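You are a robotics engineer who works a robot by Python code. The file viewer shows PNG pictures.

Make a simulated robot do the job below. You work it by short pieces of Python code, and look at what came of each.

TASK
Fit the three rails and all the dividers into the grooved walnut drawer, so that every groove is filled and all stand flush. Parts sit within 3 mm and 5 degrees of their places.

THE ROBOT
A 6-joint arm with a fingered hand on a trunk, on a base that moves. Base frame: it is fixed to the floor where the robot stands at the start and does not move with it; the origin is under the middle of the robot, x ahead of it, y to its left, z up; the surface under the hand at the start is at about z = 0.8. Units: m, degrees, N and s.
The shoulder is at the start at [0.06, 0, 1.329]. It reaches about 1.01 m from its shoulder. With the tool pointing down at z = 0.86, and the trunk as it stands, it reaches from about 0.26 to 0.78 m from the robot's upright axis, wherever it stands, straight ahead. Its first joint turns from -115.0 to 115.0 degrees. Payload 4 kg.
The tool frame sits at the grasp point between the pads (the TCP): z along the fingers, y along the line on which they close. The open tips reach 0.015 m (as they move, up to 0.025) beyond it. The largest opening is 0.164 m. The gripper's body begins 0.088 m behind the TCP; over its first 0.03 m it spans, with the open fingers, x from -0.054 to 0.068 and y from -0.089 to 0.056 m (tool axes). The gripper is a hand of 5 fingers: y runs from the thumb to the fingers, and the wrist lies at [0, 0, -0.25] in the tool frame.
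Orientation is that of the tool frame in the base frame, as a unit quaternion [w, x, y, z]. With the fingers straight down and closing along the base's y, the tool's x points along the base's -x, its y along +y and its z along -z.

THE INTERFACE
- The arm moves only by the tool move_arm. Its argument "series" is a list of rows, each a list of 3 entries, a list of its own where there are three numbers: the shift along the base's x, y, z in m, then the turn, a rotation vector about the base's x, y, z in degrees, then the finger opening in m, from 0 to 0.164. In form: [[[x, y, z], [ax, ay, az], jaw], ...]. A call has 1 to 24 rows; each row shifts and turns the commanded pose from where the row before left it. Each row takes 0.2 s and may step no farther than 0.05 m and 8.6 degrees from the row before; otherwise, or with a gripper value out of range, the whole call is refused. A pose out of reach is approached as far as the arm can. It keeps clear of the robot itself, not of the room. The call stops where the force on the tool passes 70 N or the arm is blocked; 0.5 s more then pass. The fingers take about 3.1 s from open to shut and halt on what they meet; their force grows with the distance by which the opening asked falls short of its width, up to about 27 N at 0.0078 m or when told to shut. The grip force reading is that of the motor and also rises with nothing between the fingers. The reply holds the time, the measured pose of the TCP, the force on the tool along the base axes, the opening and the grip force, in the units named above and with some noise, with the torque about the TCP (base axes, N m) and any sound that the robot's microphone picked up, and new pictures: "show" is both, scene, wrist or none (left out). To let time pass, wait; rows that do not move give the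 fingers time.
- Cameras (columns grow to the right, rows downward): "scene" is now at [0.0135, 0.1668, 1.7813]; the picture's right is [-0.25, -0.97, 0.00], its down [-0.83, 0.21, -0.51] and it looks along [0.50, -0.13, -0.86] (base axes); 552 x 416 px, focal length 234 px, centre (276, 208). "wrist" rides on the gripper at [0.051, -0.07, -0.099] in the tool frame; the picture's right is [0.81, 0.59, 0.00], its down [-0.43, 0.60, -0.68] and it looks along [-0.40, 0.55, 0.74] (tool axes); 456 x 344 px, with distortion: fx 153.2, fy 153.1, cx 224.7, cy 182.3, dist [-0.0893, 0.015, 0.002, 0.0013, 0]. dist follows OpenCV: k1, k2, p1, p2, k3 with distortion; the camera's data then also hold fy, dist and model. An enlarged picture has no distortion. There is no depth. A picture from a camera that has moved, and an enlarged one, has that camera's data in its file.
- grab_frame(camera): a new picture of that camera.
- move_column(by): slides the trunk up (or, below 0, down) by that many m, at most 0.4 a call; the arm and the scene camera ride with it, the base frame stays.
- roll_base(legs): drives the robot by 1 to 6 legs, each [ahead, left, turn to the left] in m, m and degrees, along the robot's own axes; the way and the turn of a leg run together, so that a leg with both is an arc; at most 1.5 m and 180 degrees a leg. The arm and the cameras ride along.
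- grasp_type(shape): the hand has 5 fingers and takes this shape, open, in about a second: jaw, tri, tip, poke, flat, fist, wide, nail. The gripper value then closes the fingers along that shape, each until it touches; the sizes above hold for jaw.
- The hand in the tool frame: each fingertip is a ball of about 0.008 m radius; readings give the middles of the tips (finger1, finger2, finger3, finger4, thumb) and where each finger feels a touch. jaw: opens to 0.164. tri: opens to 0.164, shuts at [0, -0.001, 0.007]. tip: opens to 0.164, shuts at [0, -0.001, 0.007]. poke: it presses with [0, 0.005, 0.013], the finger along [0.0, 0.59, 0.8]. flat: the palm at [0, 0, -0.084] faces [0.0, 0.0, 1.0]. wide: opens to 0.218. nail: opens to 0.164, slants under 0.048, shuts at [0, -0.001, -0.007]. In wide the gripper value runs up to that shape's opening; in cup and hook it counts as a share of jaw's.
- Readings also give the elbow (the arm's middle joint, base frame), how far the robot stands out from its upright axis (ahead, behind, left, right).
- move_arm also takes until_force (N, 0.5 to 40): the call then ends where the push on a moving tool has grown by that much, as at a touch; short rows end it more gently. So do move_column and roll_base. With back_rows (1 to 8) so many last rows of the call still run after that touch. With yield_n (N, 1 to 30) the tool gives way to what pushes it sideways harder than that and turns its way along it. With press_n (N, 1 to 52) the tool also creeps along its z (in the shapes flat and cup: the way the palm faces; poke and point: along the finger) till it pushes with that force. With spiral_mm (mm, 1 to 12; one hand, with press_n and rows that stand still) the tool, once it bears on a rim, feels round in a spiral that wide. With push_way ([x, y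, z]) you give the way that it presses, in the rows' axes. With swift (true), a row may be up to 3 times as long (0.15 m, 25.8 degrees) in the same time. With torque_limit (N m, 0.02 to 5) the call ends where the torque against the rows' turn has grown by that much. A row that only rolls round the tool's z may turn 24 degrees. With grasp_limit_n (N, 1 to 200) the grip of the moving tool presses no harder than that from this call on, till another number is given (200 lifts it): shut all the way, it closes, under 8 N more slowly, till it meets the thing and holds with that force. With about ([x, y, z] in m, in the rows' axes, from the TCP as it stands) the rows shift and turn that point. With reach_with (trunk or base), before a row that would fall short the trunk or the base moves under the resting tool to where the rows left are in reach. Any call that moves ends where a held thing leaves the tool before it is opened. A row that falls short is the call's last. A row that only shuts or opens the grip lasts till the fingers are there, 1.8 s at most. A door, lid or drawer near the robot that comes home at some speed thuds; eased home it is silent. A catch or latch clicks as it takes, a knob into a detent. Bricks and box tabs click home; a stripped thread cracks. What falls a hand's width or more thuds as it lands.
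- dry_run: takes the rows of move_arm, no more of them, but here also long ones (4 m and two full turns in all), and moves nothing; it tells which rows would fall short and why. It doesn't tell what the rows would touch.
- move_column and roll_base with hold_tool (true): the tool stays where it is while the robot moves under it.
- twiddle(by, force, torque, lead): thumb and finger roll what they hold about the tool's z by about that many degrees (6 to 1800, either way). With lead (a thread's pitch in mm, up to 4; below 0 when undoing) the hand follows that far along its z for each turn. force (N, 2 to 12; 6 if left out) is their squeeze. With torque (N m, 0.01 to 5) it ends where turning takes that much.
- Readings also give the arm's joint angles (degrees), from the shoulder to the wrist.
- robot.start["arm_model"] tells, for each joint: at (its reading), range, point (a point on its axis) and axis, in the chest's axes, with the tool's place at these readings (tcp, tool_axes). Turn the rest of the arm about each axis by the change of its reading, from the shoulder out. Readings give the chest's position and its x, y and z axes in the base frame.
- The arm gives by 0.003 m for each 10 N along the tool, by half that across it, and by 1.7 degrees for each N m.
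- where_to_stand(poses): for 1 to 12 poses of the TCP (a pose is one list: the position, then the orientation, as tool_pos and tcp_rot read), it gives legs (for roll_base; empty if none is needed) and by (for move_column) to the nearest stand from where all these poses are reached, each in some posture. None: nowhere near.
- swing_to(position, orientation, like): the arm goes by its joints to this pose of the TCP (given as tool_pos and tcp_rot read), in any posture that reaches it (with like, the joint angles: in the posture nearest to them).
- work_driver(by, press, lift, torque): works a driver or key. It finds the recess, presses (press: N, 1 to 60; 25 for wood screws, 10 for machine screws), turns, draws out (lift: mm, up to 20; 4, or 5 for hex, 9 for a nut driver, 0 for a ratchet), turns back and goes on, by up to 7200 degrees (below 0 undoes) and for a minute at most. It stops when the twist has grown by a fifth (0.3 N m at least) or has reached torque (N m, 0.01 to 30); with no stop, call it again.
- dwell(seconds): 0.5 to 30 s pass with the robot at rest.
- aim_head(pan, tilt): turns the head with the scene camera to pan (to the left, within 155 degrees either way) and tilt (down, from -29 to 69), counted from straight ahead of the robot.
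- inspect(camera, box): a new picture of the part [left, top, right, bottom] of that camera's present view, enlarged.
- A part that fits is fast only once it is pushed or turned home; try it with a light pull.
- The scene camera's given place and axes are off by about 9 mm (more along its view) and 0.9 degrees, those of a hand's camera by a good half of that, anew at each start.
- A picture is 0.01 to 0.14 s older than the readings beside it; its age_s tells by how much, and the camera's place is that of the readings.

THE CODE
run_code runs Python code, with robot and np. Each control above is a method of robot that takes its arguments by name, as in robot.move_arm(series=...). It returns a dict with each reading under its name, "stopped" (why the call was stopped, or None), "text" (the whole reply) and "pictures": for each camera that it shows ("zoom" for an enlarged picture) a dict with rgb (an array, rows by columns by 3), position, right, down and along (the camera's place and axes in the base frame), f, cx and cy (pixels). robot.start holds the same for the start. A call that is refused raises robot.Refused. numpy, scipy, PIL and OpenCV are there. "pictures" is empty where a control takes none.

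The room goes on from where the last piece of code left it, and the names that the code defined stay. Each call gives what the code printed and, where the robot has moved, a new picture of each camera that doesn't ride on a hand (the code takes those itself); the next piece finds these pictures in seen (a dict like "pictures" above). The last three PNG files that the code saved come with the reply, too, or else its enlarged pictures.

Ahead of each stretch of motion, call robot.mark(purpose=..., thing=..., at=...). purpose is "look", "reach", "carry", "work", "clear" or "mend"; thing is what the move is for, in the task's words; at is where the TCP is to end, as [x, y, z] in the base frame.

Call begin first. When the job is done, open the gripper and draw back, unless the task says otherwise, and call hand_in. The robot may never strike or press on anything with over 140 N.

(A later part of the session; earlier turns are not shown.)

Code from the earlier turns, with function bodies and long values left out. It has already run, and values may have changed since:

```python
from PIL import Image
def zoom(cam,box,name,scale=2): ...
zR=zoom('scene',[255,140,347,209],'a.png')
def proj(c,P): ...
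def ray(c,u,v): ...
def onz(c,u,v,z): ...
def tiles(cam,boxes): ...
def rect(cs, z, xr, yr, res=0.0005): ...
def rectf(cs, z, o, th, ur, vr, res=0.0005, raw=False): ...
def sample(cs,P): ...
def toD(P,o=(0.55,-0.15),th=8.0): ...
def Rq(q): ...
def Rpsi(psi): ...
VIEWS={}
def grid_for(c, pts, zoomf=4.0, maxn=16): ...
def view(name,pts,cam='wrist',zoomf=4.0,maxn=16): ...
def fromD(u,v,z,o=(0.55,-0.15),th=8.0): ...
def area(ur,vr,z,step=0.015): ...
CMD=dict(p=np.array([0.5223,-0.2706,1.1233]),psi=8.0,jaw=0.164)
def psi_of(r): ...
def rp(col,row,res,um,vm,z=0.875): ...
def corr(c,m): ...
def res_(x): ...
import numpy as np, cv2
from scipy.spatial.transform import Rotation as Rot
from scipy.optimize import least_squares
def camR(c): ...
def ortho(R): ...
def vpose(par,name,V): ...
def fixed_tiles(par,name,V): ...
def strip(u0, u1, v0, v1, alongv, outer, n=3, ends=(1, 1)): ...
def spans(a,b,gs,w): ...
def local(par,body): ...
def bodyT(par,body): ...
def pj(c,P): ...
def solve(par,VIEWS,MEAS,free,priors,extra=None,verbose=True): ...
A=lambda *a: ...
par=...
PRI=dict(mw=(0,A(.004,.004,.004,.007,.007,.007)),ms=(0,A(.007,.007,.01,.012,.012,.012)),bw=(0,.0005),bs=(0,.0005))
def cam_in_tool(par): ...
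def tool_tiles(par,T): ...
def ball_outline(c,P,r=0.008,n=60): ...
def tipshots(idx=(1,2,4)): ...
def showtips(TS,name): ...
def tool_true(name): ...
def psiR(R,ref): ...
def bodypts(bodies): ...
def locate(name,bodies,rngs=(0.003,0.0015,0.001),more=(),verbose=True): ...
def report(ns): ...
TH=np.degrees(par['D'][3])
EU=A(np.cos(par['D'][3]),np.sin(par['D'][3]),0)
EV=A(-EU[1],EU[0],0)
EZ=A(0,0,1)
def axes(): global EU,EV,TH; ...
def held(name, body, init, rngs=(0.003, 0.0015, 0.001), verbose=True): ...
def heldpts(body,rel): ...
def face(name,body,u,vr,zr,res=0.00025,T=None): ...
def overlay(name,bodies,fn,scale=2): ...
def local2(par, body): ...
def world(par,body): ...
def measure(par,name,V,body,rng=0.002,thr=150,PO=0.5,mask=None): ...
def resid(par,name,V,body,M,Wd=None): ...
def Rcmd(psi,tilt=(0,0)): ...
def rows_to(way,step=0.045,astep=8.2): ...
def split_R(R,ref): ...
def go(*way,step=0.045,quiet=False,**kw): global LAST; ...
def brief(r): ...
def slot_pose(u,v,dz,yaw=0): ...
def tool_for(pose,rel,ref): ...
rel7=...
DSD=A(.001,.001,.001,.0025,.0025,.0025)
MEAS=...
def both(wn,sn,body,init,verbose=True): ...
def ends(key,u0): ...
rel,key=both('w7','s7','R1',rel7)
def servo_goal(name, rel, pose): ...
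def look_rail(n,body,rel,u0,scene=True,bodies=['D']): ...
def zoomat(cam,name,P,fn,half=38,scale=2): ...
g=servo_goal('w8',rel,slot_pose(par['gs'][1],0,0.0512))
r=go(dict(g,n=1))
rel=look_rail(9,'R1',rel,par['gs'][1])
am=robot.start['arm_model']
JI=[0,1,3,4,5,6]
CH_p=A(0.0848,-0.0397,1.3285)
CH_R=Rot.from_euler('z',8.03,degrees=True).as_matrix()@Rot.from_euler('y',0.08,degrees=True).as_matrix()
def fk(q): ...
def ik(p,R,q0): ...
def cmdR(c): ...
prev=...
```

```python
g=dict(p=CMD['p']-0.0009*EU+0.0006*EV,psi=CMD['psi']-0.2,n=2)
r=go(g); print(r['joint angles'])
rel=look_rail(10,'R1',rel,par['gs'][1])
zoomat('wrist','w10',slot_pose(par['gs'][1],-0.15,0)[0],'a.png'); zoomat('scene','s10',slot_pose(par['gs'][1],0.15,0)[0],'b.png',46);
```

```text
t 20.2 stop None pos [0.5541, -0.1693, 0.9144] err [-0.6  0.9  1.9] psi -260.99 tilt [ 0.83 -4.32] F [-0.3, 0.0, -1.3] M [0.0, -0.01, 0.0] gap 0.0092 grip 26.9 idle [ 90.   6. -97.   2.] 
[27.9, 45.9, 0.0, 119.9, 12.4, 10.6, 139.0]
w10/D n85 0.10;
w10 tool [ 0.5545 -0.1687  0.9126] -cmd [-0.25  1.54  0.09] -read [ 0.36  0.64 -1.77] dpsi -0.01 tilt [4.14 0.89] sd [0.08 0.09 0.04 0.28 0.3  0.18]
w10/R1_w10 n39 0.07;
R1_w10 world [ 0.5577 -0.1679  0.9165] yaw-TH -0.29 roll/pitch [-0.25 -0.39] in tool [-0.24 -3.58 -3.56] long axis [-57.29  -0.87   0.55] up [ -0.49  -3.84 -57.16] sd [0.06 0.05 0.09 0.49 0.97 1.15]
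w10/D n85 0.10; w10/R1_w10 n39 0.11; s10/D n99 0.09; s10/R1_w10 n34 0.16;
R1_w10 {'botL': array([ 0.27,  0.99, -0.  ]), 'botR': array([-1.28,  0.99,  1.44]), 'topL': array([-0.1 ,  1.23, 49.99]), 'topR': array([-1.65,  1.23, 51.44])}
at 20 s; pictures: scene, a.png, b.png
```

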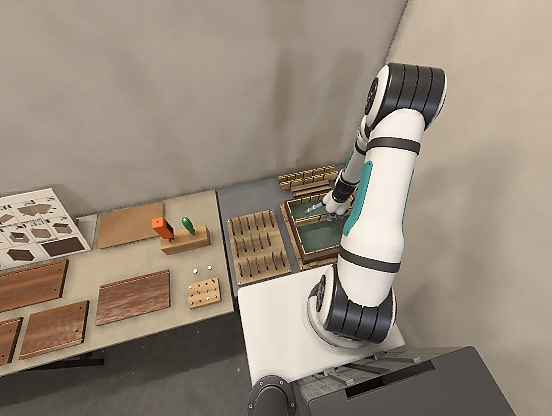

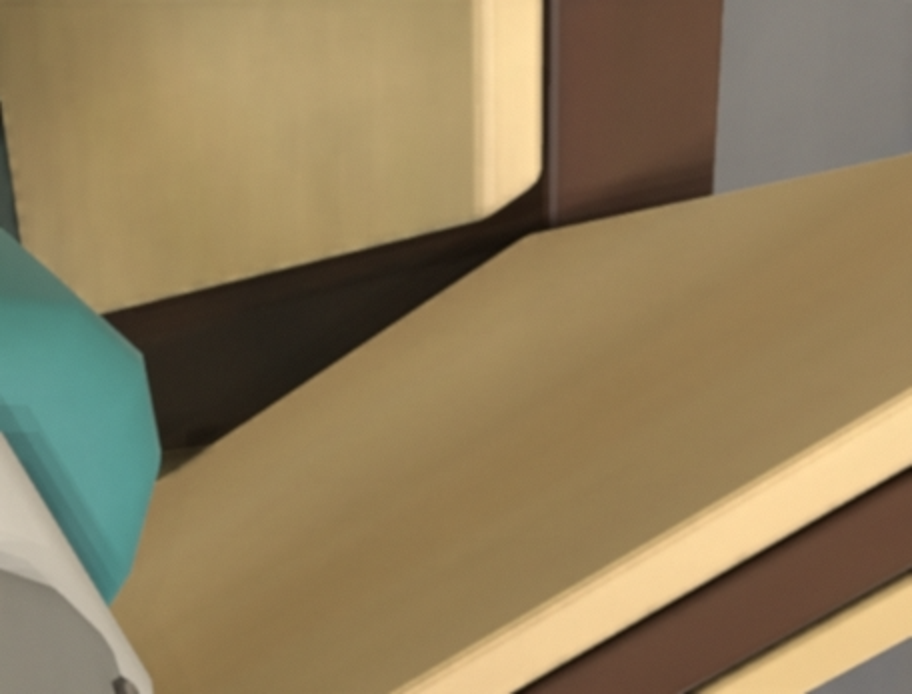

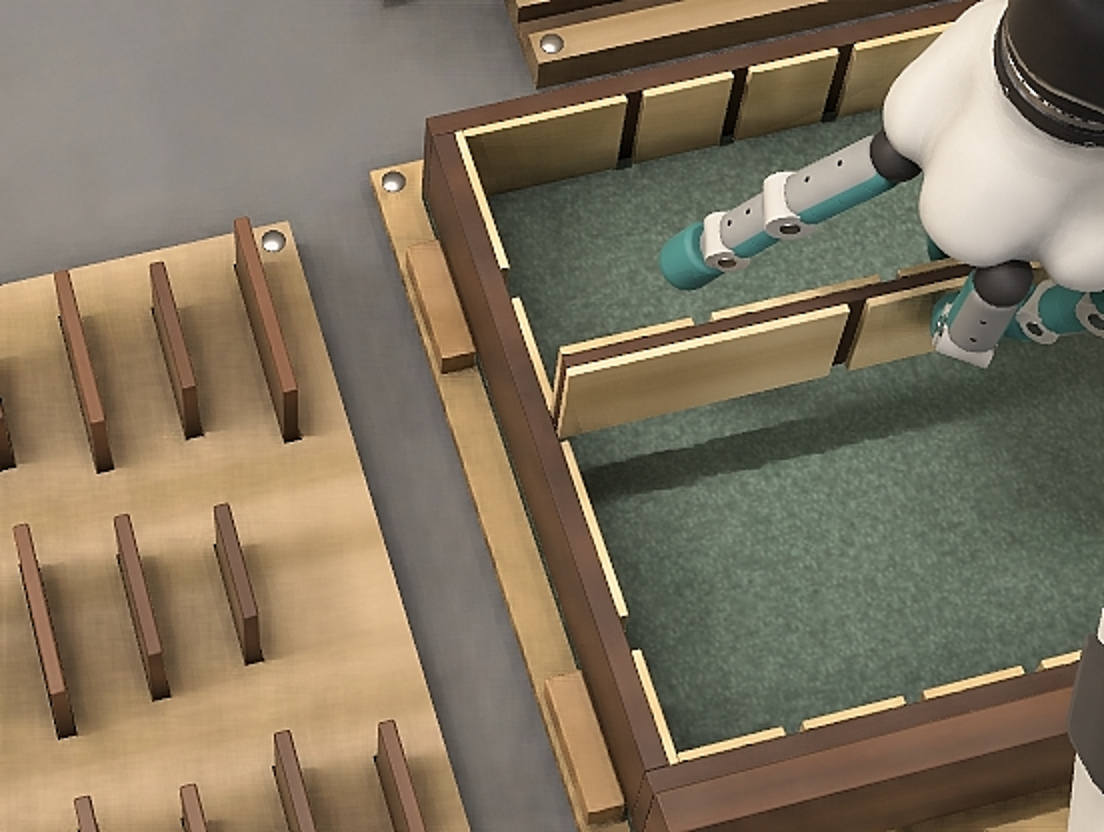

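```python
r=robot.dwell(seconds=1.0); LAST=r; brief(r); print(r['joint angles'])
rel=look_rail(11,'R1',rel,par['gs'][1],scene=False)
def jrep(ns):
    prev=None
    for n in ns:
        V=VIEWS[n]; qr=np.array(V['read']['joint angles'])[JI]; p,R=tool_true(n)
        qt=ik(p,R,qr); qc=ik(V['cmd']['p'],cmdR(V['cmd']),qr)
        print(n,'true-cmd',np.round(qt-qc,2),'dcmd',np.round(qc-prev,2) if prev is not None else ''); prev=qc
jrep(['w8','w9','w10','w11'])
Image.fromarray(VIEWS['w11']['full']['rgb']).save('a.png')
```

```text
t 21.2 stop None pos [0.5541, -0.1695, 0.9143] err [-0.6  0.7  1.8] psi -260.99 tilt [ 0.83 -4.32] F [-0.3, 1.1, -1.5] M [-0.01, 0.01, 0.0] gap 0.0092 grip 27.1 idle [ 90.   6. -97.   2.] 
[27.9, 46.0, 0.0, 119.9, 12.4, 10.7, 138.9]
w11/D n85 0.10;
w11 tool [ 0.5545 -0.1689  0.9125] -cmd [-0.22  1.28 -0.05] -read [ 0.38  0.58 -1.81] dpsi 0.02 tilt [4.13 0.9 ] sd [0.07 0.09 0.04 0.28 0.3  0.18]
w11/R1_w11 n35 0.07;
R1_w11 world [ 0.5577 -0.1683  0.9163] yaw-TH -0.06 roll/pitch [-0.18 -0.37] in tool [-0.17 -3.57 -3.58] long axis [-57.29  -0.68   0.48] up [ -0.43  -3.85 -57.16] sd [0.07 0.05 0.1  0.5  0.98 1.2 ]
R1_w11 {'botL': array([-0.46,  0.65,  0.08]), 'botR': array([-0.79,  0.65,  1.06]), 'topL': array([-0.78,  0.81, 50.08]), 'topR': array([-1.11,  0.81, 51.06])}
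w8 true-cmd [-0.17 -0.1   0.09 -0.61  0.02  0.71] dcmd 
w9 true-cmd [-0.11 -0.06  0.06 -0.08 -0.13 -0.14] dcmd [-0.11  0.5  -0.18 -0.25 -0.17  0.61]
w10 true-cmd [-0.25 -0.08  0.21 -0.31 -0.26  0.55] dcmd [-0.01 -0.06  0.19  0.14 -0.12  0.08]
w11 true-cmd [-0.2  -0.05  0.17 -0.2  -0.23  0.36] dcmd [ 0. -0.  0.  0.  0. -0.]
at 21 s; pictures: scene, a.png
```

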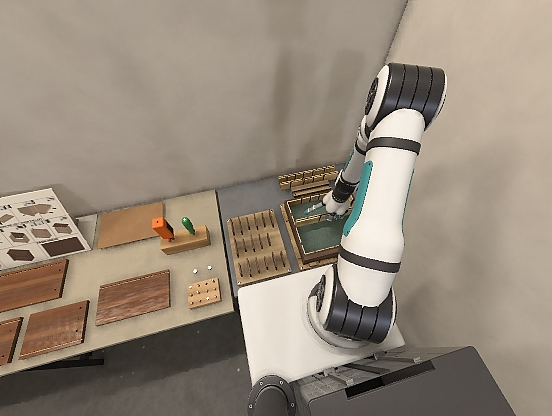

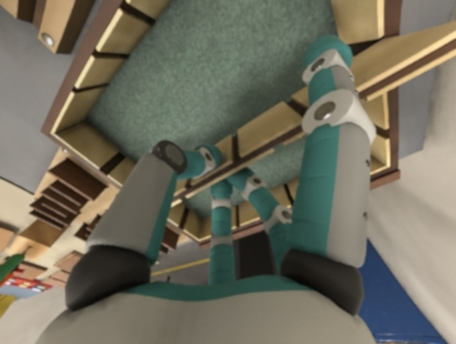

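```python
p0=CMD['p']+0.0005*EU-0.0004*EV
r=go(dict(p=p0,n=1),dict(n=1),dict(p=p0-0.006*EZ,n=4),until_force=4); print(r['joint angles'])
rel=look_rail(12,'R1',rel,par['gs'][1])
zoomat('wrist','w12',slot_pose(par['gs'][1],-0.15,0)[0],'a.png'); zoomat('scene','s12',slot_pose(par['gs'][1],0.15,0)[0],'b.png',46);
```

```text
t 22.8 stop None pos [0.5561, -0.1706, 0.908] err [ 0.8 -0.1  1.5] psi -260.99 tilt [ 0.83 -4.32] F [0.8, 0.8, -1.7] M [-0.02, -0.04, 0.01] gap 0.0092 grip 27.1 idle [ 90.   6. -97.   2.] 
[28.0, 46.9, 0.0, 119.3, 12.9, 10.3, 138.4]
w12/D n85 0.09;
w12 tool [ 0.5553 -0.1697  0.9069] -cmd [0.04 0.84 0.36] -read [-0.8   0.91 -1.1 ] dpsi 0.03 tilt [4.11 0.92] sd [0.07 0.08 0.04 0.27 0.29 0.18]
w12/R1_w12 n35 0.09;
R1_w12 world [ 0.5586 -0.169   0.9108] yaw-TH -0.04 roll/pitch [-0.18 -0.33] in tool [-0.2  -3.63 -3.62] long axis [-57.29  -0.67   0.49] up [ -0.44  -3.87 -57.16] sd [0.07 0.05 0.09 0.51 1.02 1.22]
w12/D n85 0.10; w12/R1_w12 n35 0.10; s12/D n100 0.09; s12/R1_w12 n33 0.17;
R1_w12 {'botL': array([ 0.26, -0.15, -5.53]), 'botR': array([ 0.04, -0.15, -4.44]), 'topL': array([-0.07,  0.03, 44.47]), 'topR': array([-0.29,  0.03, 45.56])}
at 23 s; pictures: scene, a.png, b.png
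```

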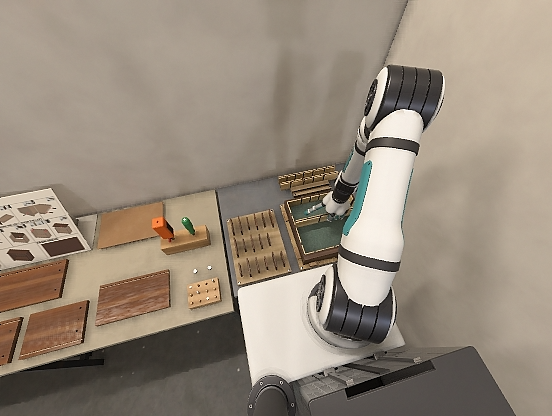

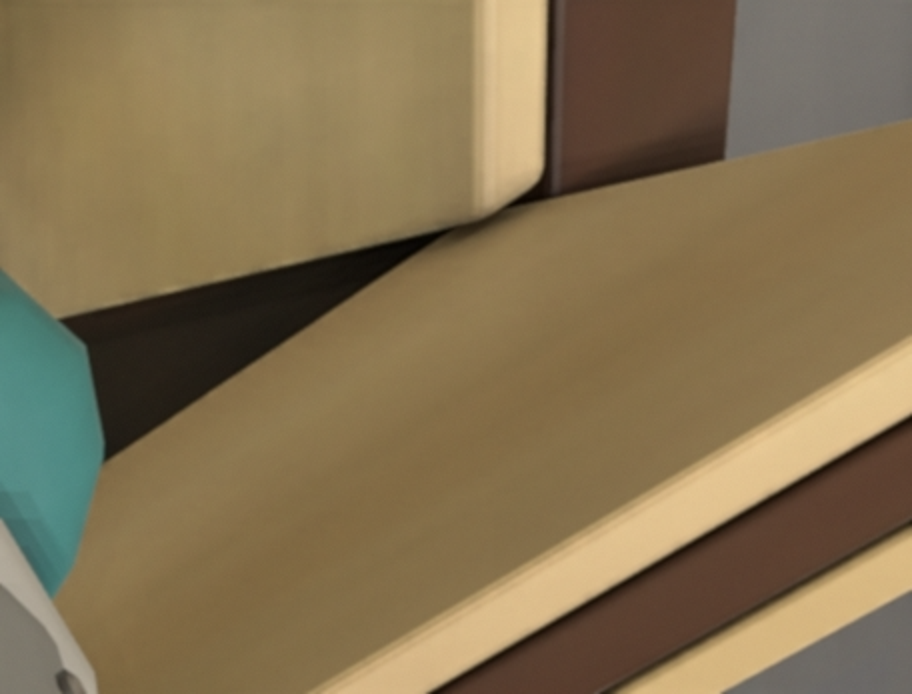

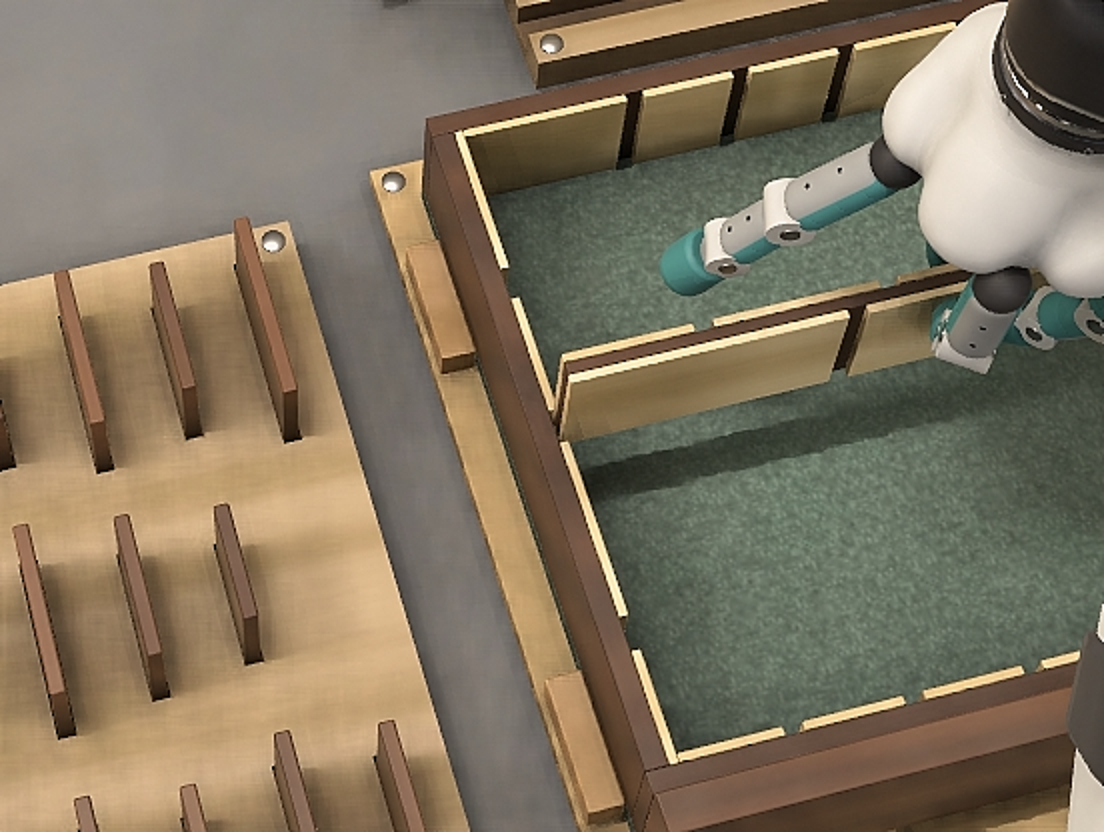

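```python
r=go(dict(p=CMD['p']-0.047*EZ,step=0.005),until_force=6); print(r['text'])
rel=look_rail(13,'R1',rel,par['gs'][1])
overlay('w13',['D','R1_w13'],'a.png'); zoomat('scene','s13',slot_pose(par['gs'][1],0.08,0)[0],'b.png',46);
```

```text
t 25.6 stop stopped in row 10: the force on the tool changed by as much as was asked; the commanded pose now lies on the row's line, as far along as the tool got pos [0.5563, -0.1705, 0.8611] err [0. 0. 0.] psi -260.99 tilt [ 0.83 -4.32] F [0.2, -0.2, -0.1] M [0.0, -0.01, -0.01] gap 0.0094 grip 26.8 idle [ 90.   6. -97.   2.] 
time: 25.6
tool_pos: [0.5563, -0.1705, 0.8611]
tcp_rot: [-0.03, 0.76, -0.649, 0.024]
force: [0.2, -0.2, -0.1]
moment: [0.0, -0.01, -0.01]
finger_gap: 0.0094
grip_force: 26.8
shape: tri
fingertips: [[0.0905, -0.0298, 0.0056], [0.0065, 0.0085, 0.0055], [-0.0061, 0.0078, 0.0061], [-0.0971, -0.0298, 0.0017], [0.0005, -0.013, 0.0062]]
touch: [-, [0.0053, 0.0043, 0.0054], [-0.0064, 0.004, 0.0074], -, [-0.0001, -0.0081, 0.0063]]
joint angles: [27.9, 54.1, 0.0, 115.8, 19.7, 6.8, 131.5]
elbow: [0.4351, -0.138, 1.5031]
joints allow a turn about the tool's z of: [40.0, -310.0]
trunk travel left (down, up): [-0.857, 0.133]
robot x, y, heading: [0.0818, -0.0403, 7.9]
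stands out: [0.537, 0.351, 0.308, 0.308]
chest position: [0.0843, -0.0402, 1.3289]
chest axes: [[0.9902, 0.1398, -0.0014], [-0.1398, 0.9902, 0.0001], [0.0015, 0.0001, 1.0]]
head pan, tilt: [-14.3, 59.2]
stopped in row 10: the force on the tool changed by as much as was asked; the commanded pose now lies on the row's line, as far along as the tool got
w13/D n77 0.13;
w13 tool [ 0.5548 -0.1693  0.8619] -cmd [-1.54  1.23  0.79] -read [-1.54  1.23  0.79] dpsi -0.00 tilt [4.12 0.9 ] sd [0.08 0.09 0.03 0.21 0.26 0.25]
w13/R1_w13 n23 0.06;
R1_w13 world [ 0.5582 -0.1686  0.8659] yaw-TH 0.05 roll/pitch [-0.01 -0.21] in tool [-0.13 -3.81 -3.71] long axis [-57.29  -0.6    0.3 ] up [ -0.25  -4.01 -57.15] sd [0.08 0.07 0.09 1.24 2.07 4.08]
w13/D n77 0.12; w13/R1_w13 n23 0.11; s13/D n94 0.08; s13/R1_w13 n27 0.09;
R1_w13 {'botL': array([ -0.17,   0.45, -49.87]), 'botR': array([ -0.12,   0.45, -49.91]), 'topL': array([-0.41,  0.44,  0.13]), 'topR': array([-0.37,  0.44,  0.09])}
at 26 s; pictures: scene, a.png, b.png
```

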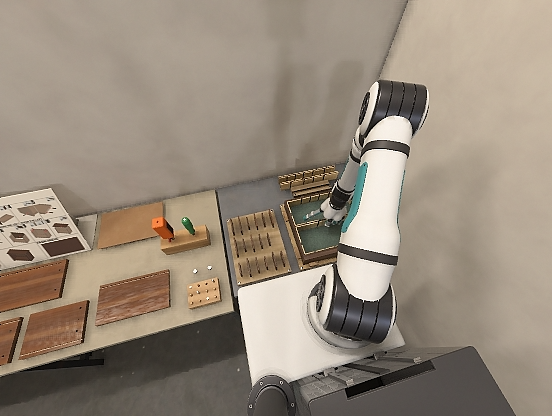

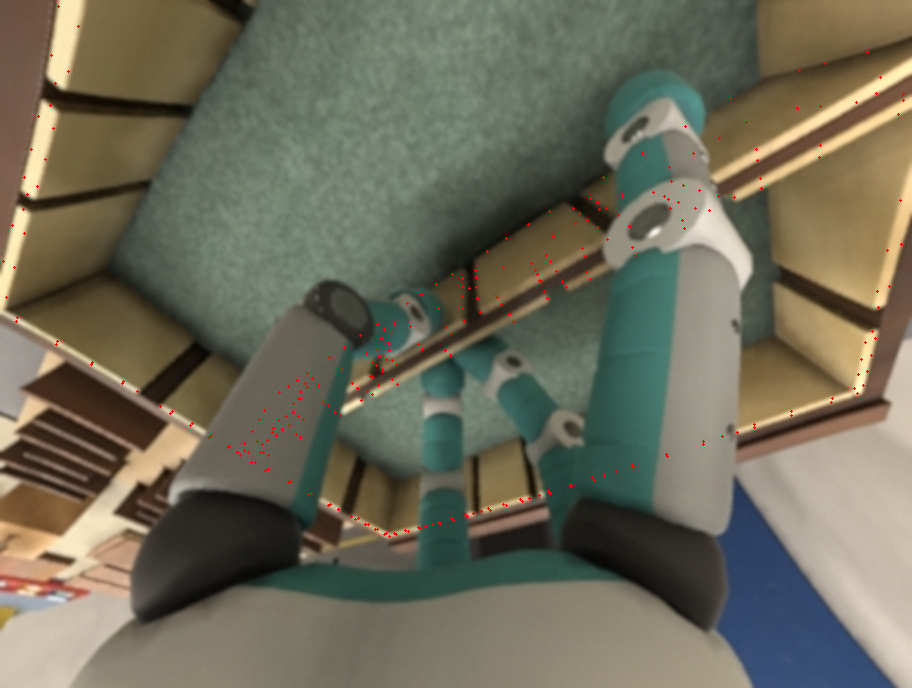

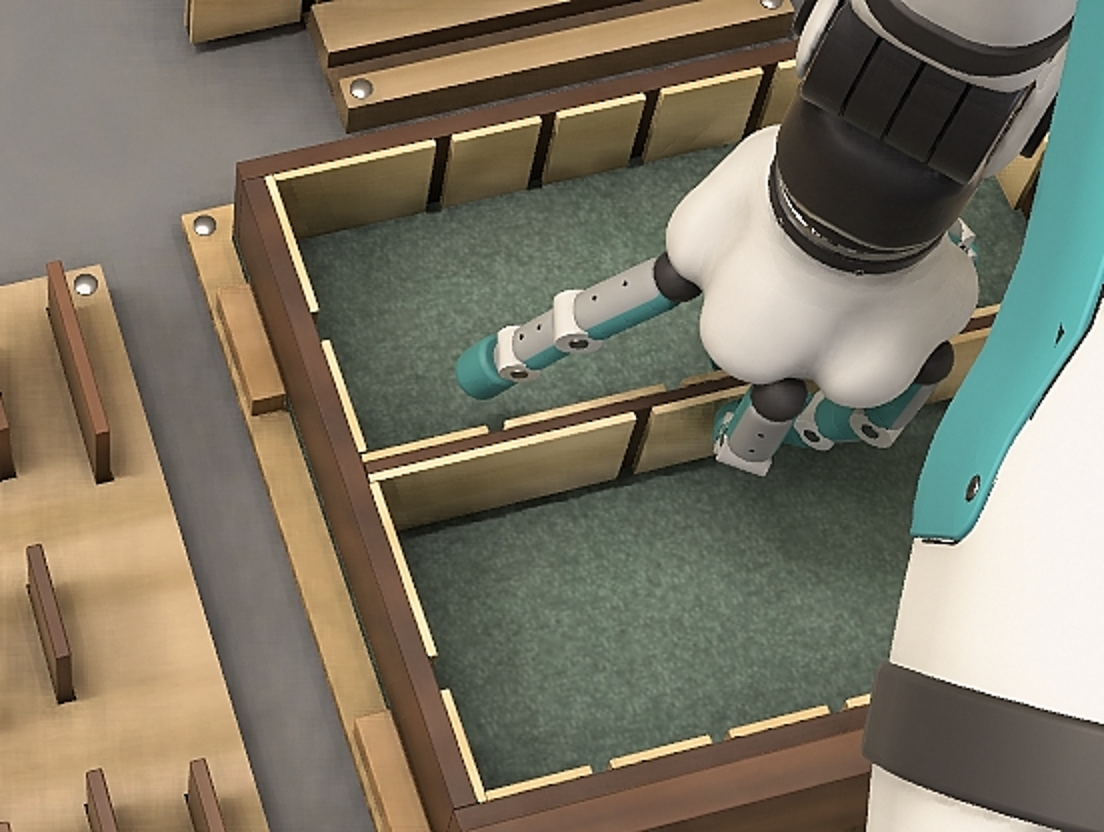

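```python
def und(c,u,v):
    K=np.array([[c['f'],0,c['cx']],[0,c['fy'],c['cy']],[0,0,1]]); x,y=cv2.undistortPoints(np.array([[[u,v]]],float),K,np.array(c['dist']))[0,0]; return A(x,y,1)
def inD(P):
    p,R=bodyT(par,'D'); return (np.asarray(P)-p)@R
lines=[]
for n,(u,v) in dict(w6=(795/2,290/2),w5=(352/2,440/2),w2=(338/2,445/2),w4=(343/2,500/2)).items():
    p,R=vpose(par,n,VIEWS[n]); d=R@und(VIEWS[n]['full'],u,v); lines.append((p,d))
p,R=vpose(par,'S0',VIEWS['S0']); lines.append((p,R@A((843/2-zR['cx'])/zR['f'],(60-zR['cy'])/zR['f'],1)))
Am=[];b=[]
for p,d in lines:
    n=A(-d[1],d[0]); n/=np.linalg.norm(n); Am.append(n); b.append(n@p[:2])
x=np.linalg.lstsq(np.array(Am),np.array(b),rcond=None)[0]; print(x,inD([*x,0.86]),np.array(Am)@x-b)
print('R2,R3',inD(par['R2'][:3]),inD(par['R3'][:3]))
for dz in (0,-0.08,-0.14,-0.2):
    CH_p=A(0.0848,-0.0397,1.3285+dz); out=[]
    for (u,v,z) in [(0.2865,0,0.855),(0.2865,0,0.95),(-0.083,0,0.86),(-0.11,0.03,0.86),(-0.11,0.03,0.93),(-0.13,0.27,0.86),(-0.13,0.27,0.93),(0.08,0.42,0.93)]:
        P=slot_pose(u,v,0)[0]; P[2]=z; q=ik(P,Rpsi(8).as_matrix(),A(10,50,110,0,20,-100)); out.append(np.round(q[[1,2,4]]).tolist())
    print(dz,out)
CH_p=A(0.0848,-0.0397,1.3285)
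```

```text
[ 0.9646618  -0.39608238] [ 0.36910212 -0.28375476 -0.00575446] [-0.00691481  0.00758154 -0.00121811 -0.00049306  0.00104282]
R2,R3 [ 0.24646706  0.00003807 -0.00798832] [ 0.28644239  0.00003877 -0.00804678]
0 [[87.0, 39.0, 54.0], [73.0, 51.0, 56.0], [53.0, 124.0, 3.0], [52.0, 130.0, -2.0], [39.0, 136.0, 5.0], [52.0, 138.0, -10.0], [37.0, 144.0, -2.0], [51.0, 101.0, 28.0]]
-0.08 [[75.0, 50.0, 55.0], [64.0, 55.0, 60.0], [39.0, 130.0, 11.0], [37.0, 137.0, 6.0], [23.0, 140.0, 16.0], [35.0, 145.0, -0.0], [19.0, 149.0, 11.0], [41.0, 105.0, 35.0]]
-0.14 [[68.0, 54.0, 58.0], [59.0, 56.0, 65.0], [28.0, 133.0, 18.0], [25.0, 140.0, 15.0], [12.0, 142.0, 26.0], [22.0, 149.0, 9.0], [6.0, 151.0, 23.0], [34.0, 106.0, 41.0]]
-0.2 [[62.0, 56.0, 62.0], [55.0, 55.0, 70.0], [18.0, 135.0, 27.0], [14.0, 141.0, 25.0], [2.0, 141.0, 37.0], [8.0, 151.0, 21.0], [-6.0, 150.0, 36.0], [27.0, 105.0, 48.0]]
at 26 s; pictures: none, as the robot has not moved
```

```python
robot.mark(purpose='clear',thing='near rail',at=list(map(float,CMD['p']+0.05*EZ)))
r=go(dict(jaw=0.028,now=True))
r=go(dict(p=CMD['p']+0.06*EZ,tilt=(0,0),step=0.02))
print(r['fingertips'])
gR2=par['R2'][:3]+0.003*EU+0.007*EV-0.0033*EZ
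robot.mark(purpose='reach',thing='middle rail',at=list(map(float,gR2)))
r=robot.move_column(by=-0.12,hold_tool=True); LAST=r; brief(r); print(r['chest position'])
CH_p=A(0.0848,-0.0397,1.3285-0.12)
v=view('w14',bodypts(['D','R1_w13']),zoomf=3.0); locate('w14',['D'],rngs=(0.006,0.003,0.001))
Image.fromarray(v['full']['rgb']).resize((912,688)).save('a.png')
```

```text
t 27.1 stop None pos [0.5551, -0.1711, 0.8618] err [-1.2 -0.6  0.7] psi -260.99 tilt [ 0.83 -4.32] F [0.1, -0.2, 0.0] M [0.02, 0.02, 0.0] gap 0.0291 grip 0.2 idle [ 108.   -6. -110.   -9.] 
t 28.2 stop None pos [0.5557, -0.1689, 0.9232] err [-0.6  1.6  2.1] psi -261.08 tilt [0.24 0.1 ] F [0.5, 0.6, 1.0] M [0.0, -0.03, 0.0] gap 0.0292 grip 0.1 idle [ 108.   -6. -110.   -9.] 
[[0.1077, -0.035, -0.0061], [0.0135, 0.0185, 0.0069], [-0.0131, 0.0174, 0.0063], [-0.1099, -0.0364, -0.0089], [-0.0002, -0.0216, 0.0069]]
t 30.7 stop None pos [0.5561, -0.1691, 0.9236] err [-0.2  1.4  2.5] psi -261.08 tilt [0.24 0.1 ] F [-0.1, -0.2, -1.3] M [-0.02, 0.0, 0.0] gap 0.0292 grip 0.1 idle [ 108.   -6. -110.   -9.] 
[0.0845, -0.0404, 1.2087]
w14/D n67 0.09;
w14 tool [ 0.5552 -0.1691  0.9224] -cmd [-1.14  1.42  1.28] -read [-0.94  0.02 -1.22] dpsi -0.04 tilt [-0.14  0.33] sd [0.14 0.1  0.1  0.45 0.5  0.35]
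at 31 s; pictures: scene, a.png
```

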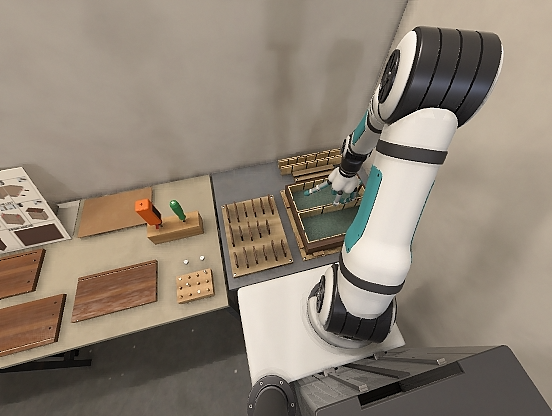

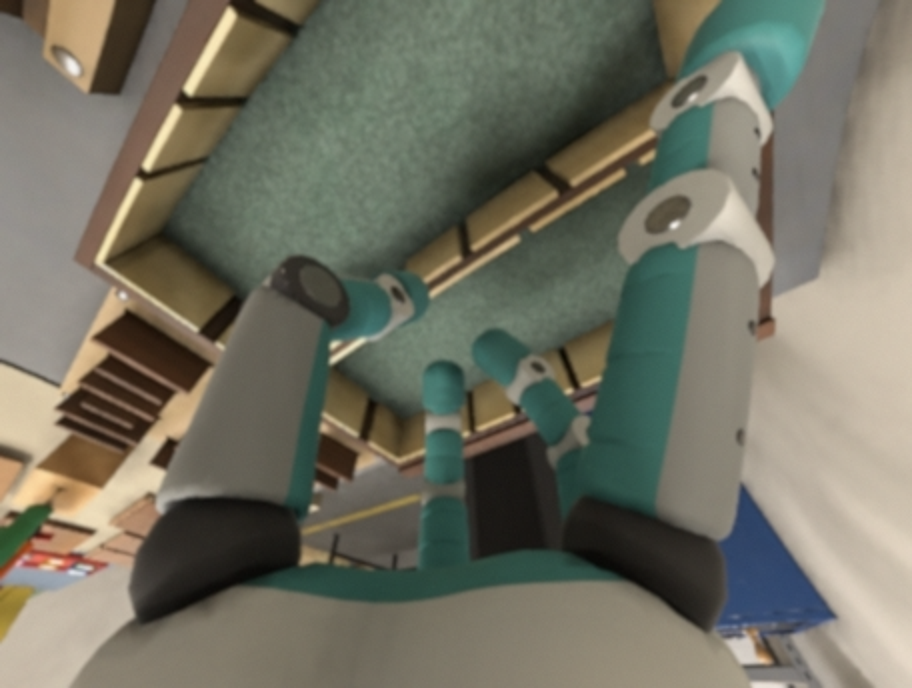

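```python
par['R1']=A(*slot_pose(par['gs'][1],0,0)[0],par['D'][3],0,0); PRI['R1']=(par['R1'].copy(),A(.002,.002,.002,.01,.01,.01))
MEAS={k:m for k,m in MEAS.items() if k[1]!='R1'}
OFF=A(0.0003,0.0012,0.0006)
r=go(dict(p=gR2+0.026*EZ-OFF,psi=TH-90,jaw=0.028),dict(n=1))
v=view('w15',bodypts(['D','R2','R3']),zoomf=3.0); p,R=locate('w15',['D','R2','R3'])
print(r['fingertips']); print('to go',(gR2-p)*1e3)
overlay('w15',['D','R2','R3'],'a.png')
```

```text
t 35.6 stop None pos [0.801, -0.1248, 0.879] err [-2.7  2.2 -0.9] psi -81.81 tilt [ 0.01 -0.16] F [-1.4, -0.5, -0.1] M [0.03, -0.03, 0.0] gap 0.0292 grip 0.0 idle [ 108.   -6. -110.   -9.] 
w15/D n31 0.07; w15/R2 n48 0.05; w15/R3 n38 0.07;
w15 tool [ 0.8026 -0.1242  0.8789] -cmd [-1.08  2.74 -1.  ] -read [ 1.64  0.58 -0.13] dpsi -0.23 tilt [ 0.16 -0.11] sd [0.07 0.05 0.03 0.26 0.45 0.17]
[[0.1077, -0.035, -0.0061], [0.0135, 0.0185, 0.0069], [-0.0131, 0.0174, 0.0063], [-0.1099, -0.0364, -0.0089], [-0.0002, -0.0216, 0.0069]]
to go [  1.38457821  -1.54422715 -24.39947588]
at 36 s; pictures: scene, a.png
```

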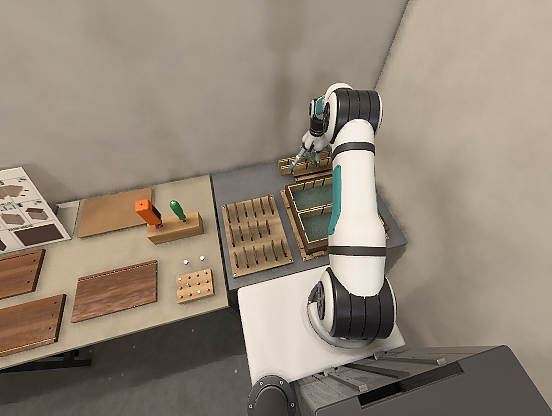

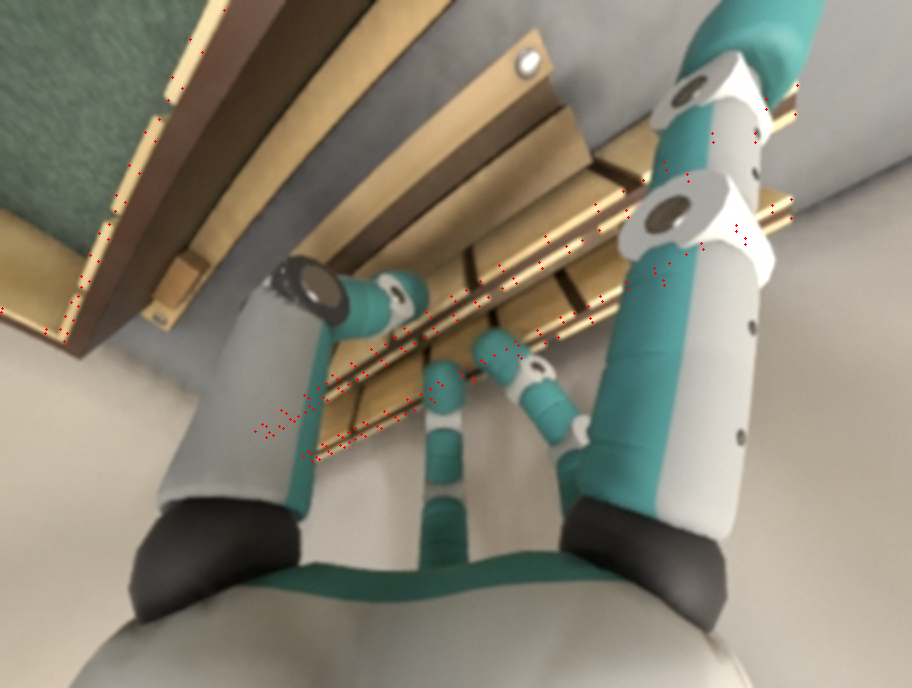

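```python
d=gR2-p
r=go(dict(p=CMD['p']+A(0.6*d[0],0.6*d[1],d[2]*0.4)),dict(p=CMD['p']+A(0.6*d[0],0.6*d[1],d[2]-0.0004),step=0.008),until_force=6)
assert not r['stopped']
r=go(dict(jaw=0.005,now=True)); print(r['fingertips'],r.get('touch'))
v=view('w16',bodypts(['D','R2','R3']),zoomf=3.0); locate('w16',['D','R3'])
pt,Rt=tool_true('w16'); p,R=bodyT(par,'R2'); rel=(Rt.T@(p-pt),Rt.T@R); print(rel[0])
rel=held('w16','R2',rel,rngs=(0.004,0.002,0.001))
robot.mark(purpose='carry',thing='middle rail',at=list(map(float,slot_pose(par['gs'][2],0.007,-0.003)[0])))
r=go(dict(p=CMD['p']+0.028*EZ,step=0.01),dict(p=CMD['p']+0.075*EZ,step=0.025)); print(r['fingertips'],r.get('touch'))
v=view('w17',np.vstack([bodypts(['D']),heldpts('R2',rel)]),zoomf=3.0); locate('w17',['D'])
rel=held('w17','R2',rel,rngs=(0.004,0.002,0.001))
overlay('w17',['D','R2_w17'],'a.png')
```

```text
t 37.0 stop None pos [0.8012, -0.1264, 0.8589] err [-3.4  1.5  3.8] psi -81.40 tilt [-0.22 -0.26] F [-0.4, -0.8, 4.1] M [-0.05, -0.17, 0.02] gap 0.0289 grip 0.0 idle [ 108.   -6. -110.   -9.] 
t 38.4 stop None pos [0.8036, -0.1258, 0.8549] err [-1.   2.1 -0.2] psi -81.40 tilt [-0.09  0.07] F [-0.9, 1.4, 0.0] M [0.04, -0.01, -0.03] gap 0.0142 grip 27.0 idle [ 104.   -1. -103.   -3.] 
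[[0.1035, -0.0331, -0.0012], [0.0069, 0.0099, 0.0063], [-0.0062, 0.01, 0.0051], [-0.1029, -0.0343, -0.0034], [0.0005, -0.0117, 0.0048]] [None, [0.0044, 0.0061, 0.0046], [-0.0043, 0.006, 0.0056], None, [0.0, -0.0066, 0.0048]]
w16/D n23 0.11; w16/R3 n33 0.07;
w16 tool [ 0.8039 -0.1256  0.8548] -cmd [-0.63  2.33 -0.3 ] -read [ 0.32  0.23 -0.13] dpsi 0.24 tilt [ 0.09 -0.11] sd [0.09 0.07 0.04 0.26 0.59 0.22]
[-0.00720963 -0.00295358 -0.00298593]
w16/R2_w16 n51 0.06;
R2_w16 world [ 0.803  -0.1332  0.8593] yaw-TH -0.11 roll/pitch [0.67 0.39] in tool [-7.47 -2.02 -4.52] long axis [57.29  0.35 -0.8 ] up [ -0.8    0.46 -57.29] sd [0.08 0.04 0.11 0.7  1.05 2.08]
t 39.9 stop None pos [0.8016, -0.1286, 0.9317] err [-3.  -0.7  1.6] psi -81.40 tilt [-0.09  0.07] F [0.5, 0.1, -1.1] M [0.01, 0.01, 0.01] gap 0.0142 grip 27.1 idle [ 90.   5. -90.   6.] 
[[0.0895, -0.0297, 0.0049], [0.0069, 0.0099, 0.0063], [-0.0062, 0.01, 0.0051], [-0.0898, -0.0289, 0.0055], [0.0005, -0.0117, 0.0048]] [None, [0.0048, 0.0061, 0.005], [-0.0051, 0.006, 0.0044], None, [0.0, -0.0075, 0.0057]]
w17/D n40 0.05;
w17 tool [ 0.8029 -0.1274  0.9307] -cmd [-1.64  0.53  0.65] -read [ 1.32  1.23 -0.98] dpsi 0.21 tilt [ 0.15 -0.12] sd [0.34 0.18 0.37 1.39 1.82 0.54]
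w17/R2_w17 n51 0.08;
R2_w17 world [ 0.8019 -0.1352  0.9352] yaw-TH -0.27 roll/pitch [ 0.87 -0.15] in tool [-7.58 -2.14 -4.44] long axis [57.28  0.48 -1.01] up [ -1.01  -0.02 -57.29] sd [0.11 0.05 0.15 0.82 1.21 1.3 ]
at 40 s; pictures: scene, a.png
```

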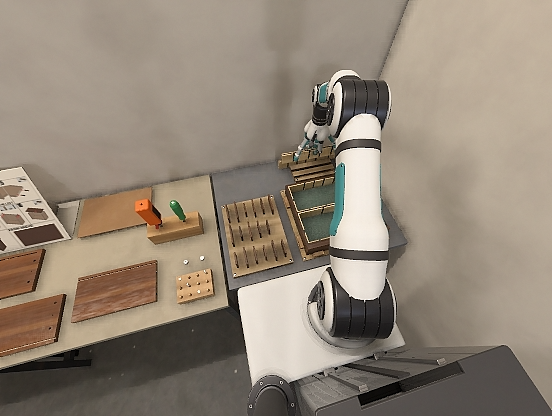

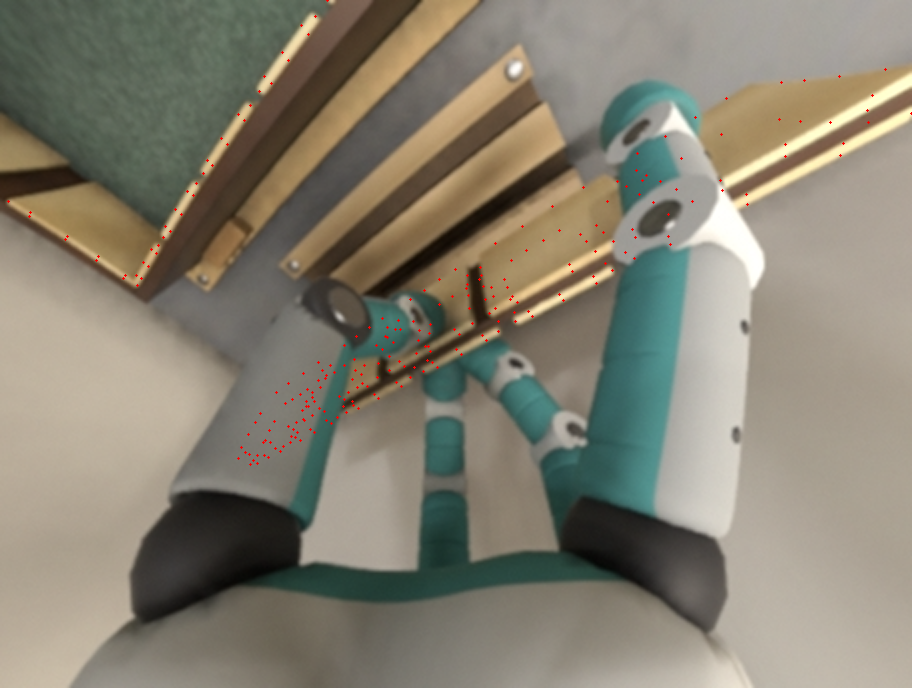

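```python
def rest(t=1.5):
    global LAST
    LAST=robot.dwell(seconds=t); return LAST
OFF=A(-0.0005,0.0012,0.0003)
g=tool_for(slot_pose(par['gs'][2],0,0.055),rel,-81); g['p']=g['p']-OFF; print(g)
r=go(dict(g,p=g['p']+0.012*EZ+0.01*EU),dict(g,n=2)); rest(1.5)
rel=look_rail(18,'R2',rel,par['gs'][2],bodies=['D'])
locate('w18',['D','R3'],more=['R3']); print(inD(par['R3'][:3]),np.degrees(par['R3'][3:])-A(TH,0,0))
overlay('w18',['D','R2_w18'],'a.png')
```

```text
{'p': array([ 0.62145127, -0.15338256,  0.91587914]), 'psi': np.float64(-81.15694797263757), 'tilt': array([-0.99794476, -0.13541558])}
t 41.4 stop None pos [0.6203, -0.1507, 0.9168] err [-1.2  2.7  0.9] psi -81.40 tilt [-1.04 -0.16] F [0.3, 0.5, -1.7] M [-0.01, 0.01, 0.01] gap 0.0141 grip 26.5 idle [ 89.   5. -88.   5.] 
w18/D n54 0.09;
w18 tool [ 0.6216 -0.1512  0.9155] -cmd [ 0.12  2.21 -0.37] -read [ 0.97 -0.77 -1.5 ] dpsi -0.25 tilt [ 0.21 -1.1 ] sd [0.12 0.16 0.07 0.53 0.47 0.35]
w18/R2_w18 n59 0.08;
R2_w18 world [ 0.6203 -0.1591  0.9199] yaw-TH -0.53 roll/pitch [-0.27 -0.23] in tool [-7.77 -2.48 -4.22] long axis [57.28  0.76 -0.85] up [ -0.85  -0.17 -57.29] sd [0.08 0.05 0.11 0.65 1.   1.11]
w18/D n54 0.10; w18/R2_w18 n59 0.09; s18/D n78 0.06; s18/R2_w18 n51 0.10;
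R2_w18 {'botL': array([2.11, 0.55, 3.32]), 'botR': array([-0.82,  0.57,  4.98]), 'topL': array([ 1.86,  0.83, 53.32]), 'topR': array([-1.07,  0.84, 54.98])}
w18/D n54 0.10; w18/R3 n12 0.07;
w18 tool [ 0.6216 -0.1512  0.9155] -cmd [ 0.12  2.21 -0.37] -read [ 0.97 -0.77 -1.5 ] dpsi -0.25 tilt [ 0.21 -1.1 ] sd [0.12 0.16 0.07 0.53 0.47 0.35]
[ 0.28103137  0.00282041 -0.00495263] [ 0.29886342  0.17720955 -0.00001353]
at 43 s; pictures: scene, a.png
```

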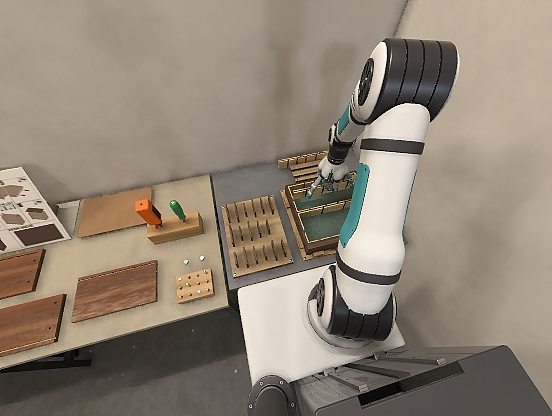

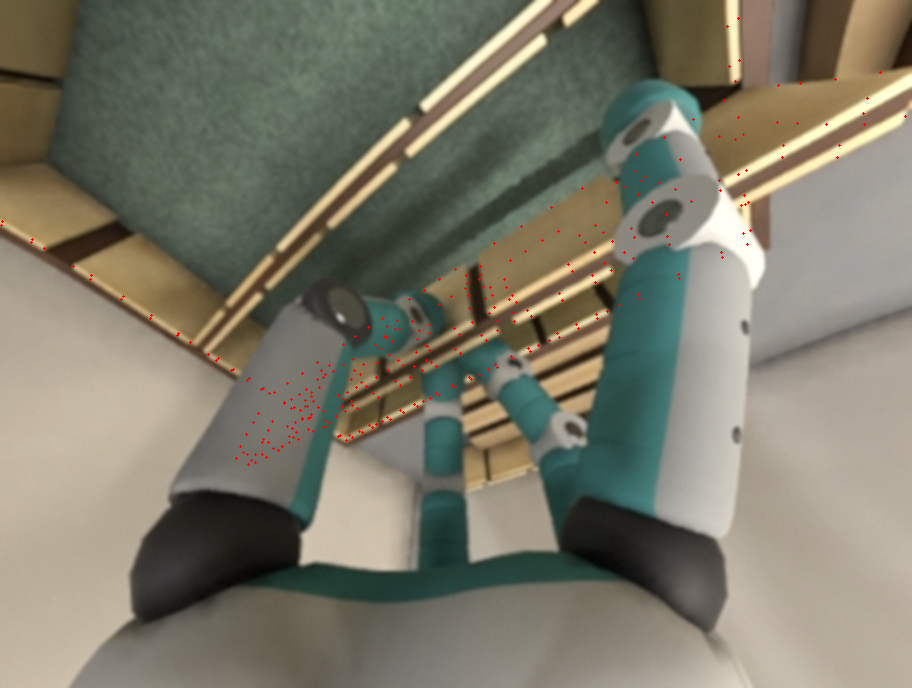

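```python
par['R3']=A(*slot_pose(0.28644,0,-0.008)[0],par['D'][3],0,0)
g=servo_goal('w18',rel,slot_pose(par['gs'][2],0,0.052)); print((g['p']-CMD['p'])*1e3,g['psi']-CMD['psi'],g['tilt']-CMD['tilt'])
r=go(dict(g,n=2)); rest(1.5)
rel=look_rail(19,'R2',rel,par['gs'][2],bodies=['D'])
jrep(['w17','w18','w19'])
zoomat('wrist','w19',slot_pose(par['gs'][2],0.15,0)[0],'a.png');
```

```text
[-0.34238291 -0.76897125 -2.15218898] 0.544323154230284 [0.24361148 0.324127  ]
t 43.4 stop None pos [0.6204, -0.1524, 0.9144] err [-0.7  1.8  0.7] psi -80.99 tilt [-1.13 -0.09] F [0.6, -0.1, -1.0] M [0.01, 0.0, -0.05] gap 0.0135 grip 26.6 idle [ 89.   5. -88.   5.] 
w19/D n53 0.08;
w19 tool [ 0.6214 -0.1518  0.9143] -cmd [0.33 2.35 0.53] -read [ 0.93  0.59 -0.24] dpsi -0.31 tilt [ 0.16 -1.12] sd [0.12 0.16 0.07 0.51 0.5  0.33]
w19/R2_w19 n59 0.07;
R2_w19 world [ 0.6202 -0.1599  0.9185] yaw-TH -0.09 roll/pitch [ 0.19 -0.2 ] in tool [-7.87 -2.53 -4.12] long axis [57.27  0.81 -1.32] up [ -1.31  -0.22 -57.28] sd [0.08 0.05 0.11 0.65 0.99 1.1 ]
w19/D n53 0.08; w19/R2_w19 n58 0.07; s19/D n78 0.06; s19/R2_w19 n49 0.12;
R2_w19 {'botL': array([0.64, 0.19, 3.25]), 'botR': array([0.08, 0.19, 2.47]), 'topL': array([ 0.42,  0.06, 53.24]), 'topR': array([-0.14,  0.07, 52.47])}
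w17 true-cmd [-0.06 -0.47  0.78 -0.12 -0.48 -0.09] dcmd 
w18 true-cmd [-0.29 -0.04  0.16 -0.16 -0.21  0.68] dcmd [  5.53 -21.09  42.36  -1.66 -21.63  -4.65]
w19 true-cmd [-0.42 -0.28  0.43 -0.52 -0.56  1.17] dcmd [ 0.18  0.42 -0.33  0.29  0.28 -0.97]
at 45 s; pictures: scene, a.png
```

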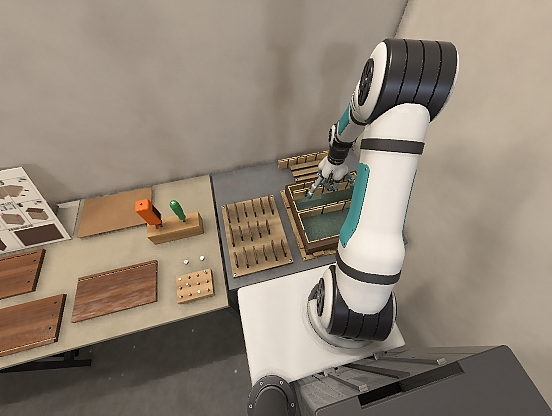

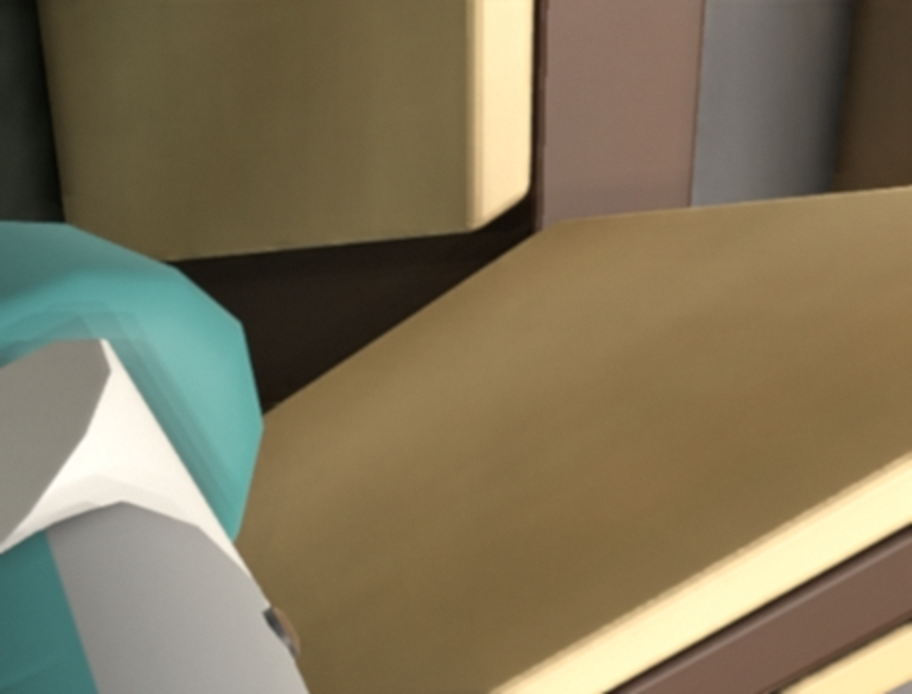

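```python
p0=CMD['p']-0.00035*EU-0.0001*EV
r=go(dict(p=p0-0.001*EZ,n=1),dict(p=p0-0.008*EZ,n=4),until_force=4)
rel=look_rail(20,'R2',rel,par['gs'][2],bodies=['D'])
zoomat('wrist','w20',slot_pose(par['gs'][2],0.15,0)[0],'a.png');
```

```text
t 46.3 stop None pos [0.6196, -0.1523, 0.9063] err [-1.2  2.   0.6] psi -80.99 tilt [-1.12 -0.25] F [0.2, 0.2, -1.7] M [-0.03, -0.02, -0.01] gap 0.0135 grip 27.4 idle [ 89.   5. -88.   5.] 
w20/D n51 0.10;
w20 tool [ 0.6206 -0.1524  0.9046] -cmd [-0.19  1.93 -1.1 ] -read [ 0.99 -0.07 -1.68] dpsi -0.33 tilt [ 0.21 -1.11] sd [0.11 0.15 0.06 0.48 0.49 0.35]
w20/R2_w20 n57 0.08;
R2_w20 world [ 0.6192 -0.1604  0.909 ] yaw-TH -0.00 roll/pitch [ 0.02 -0.77] in tool [-7.8  -2.67 -4.2 ] long axis [57.28  0.7  -1.14] up [ -1.13  -0.73 -57.28] sd [0.08 0.05 0.12 0.66 1.02 1.18]
w20/D n51 0.10; w20/R2_w20 n57 0.08; s20/D n81 0.07; s20/R2_w20 n47 0.13;
R2_w20 {'botL': array([-0.16, -0.32, -6.78]), 'botR': array([-0.25, -0.32, -6.64]), 'topL': array([-0.89, -0.3 , 43.22]), 'topR': array([-0.97, -0.3 , 43.35])}
at 46 s; pictures: scene, a.png
```

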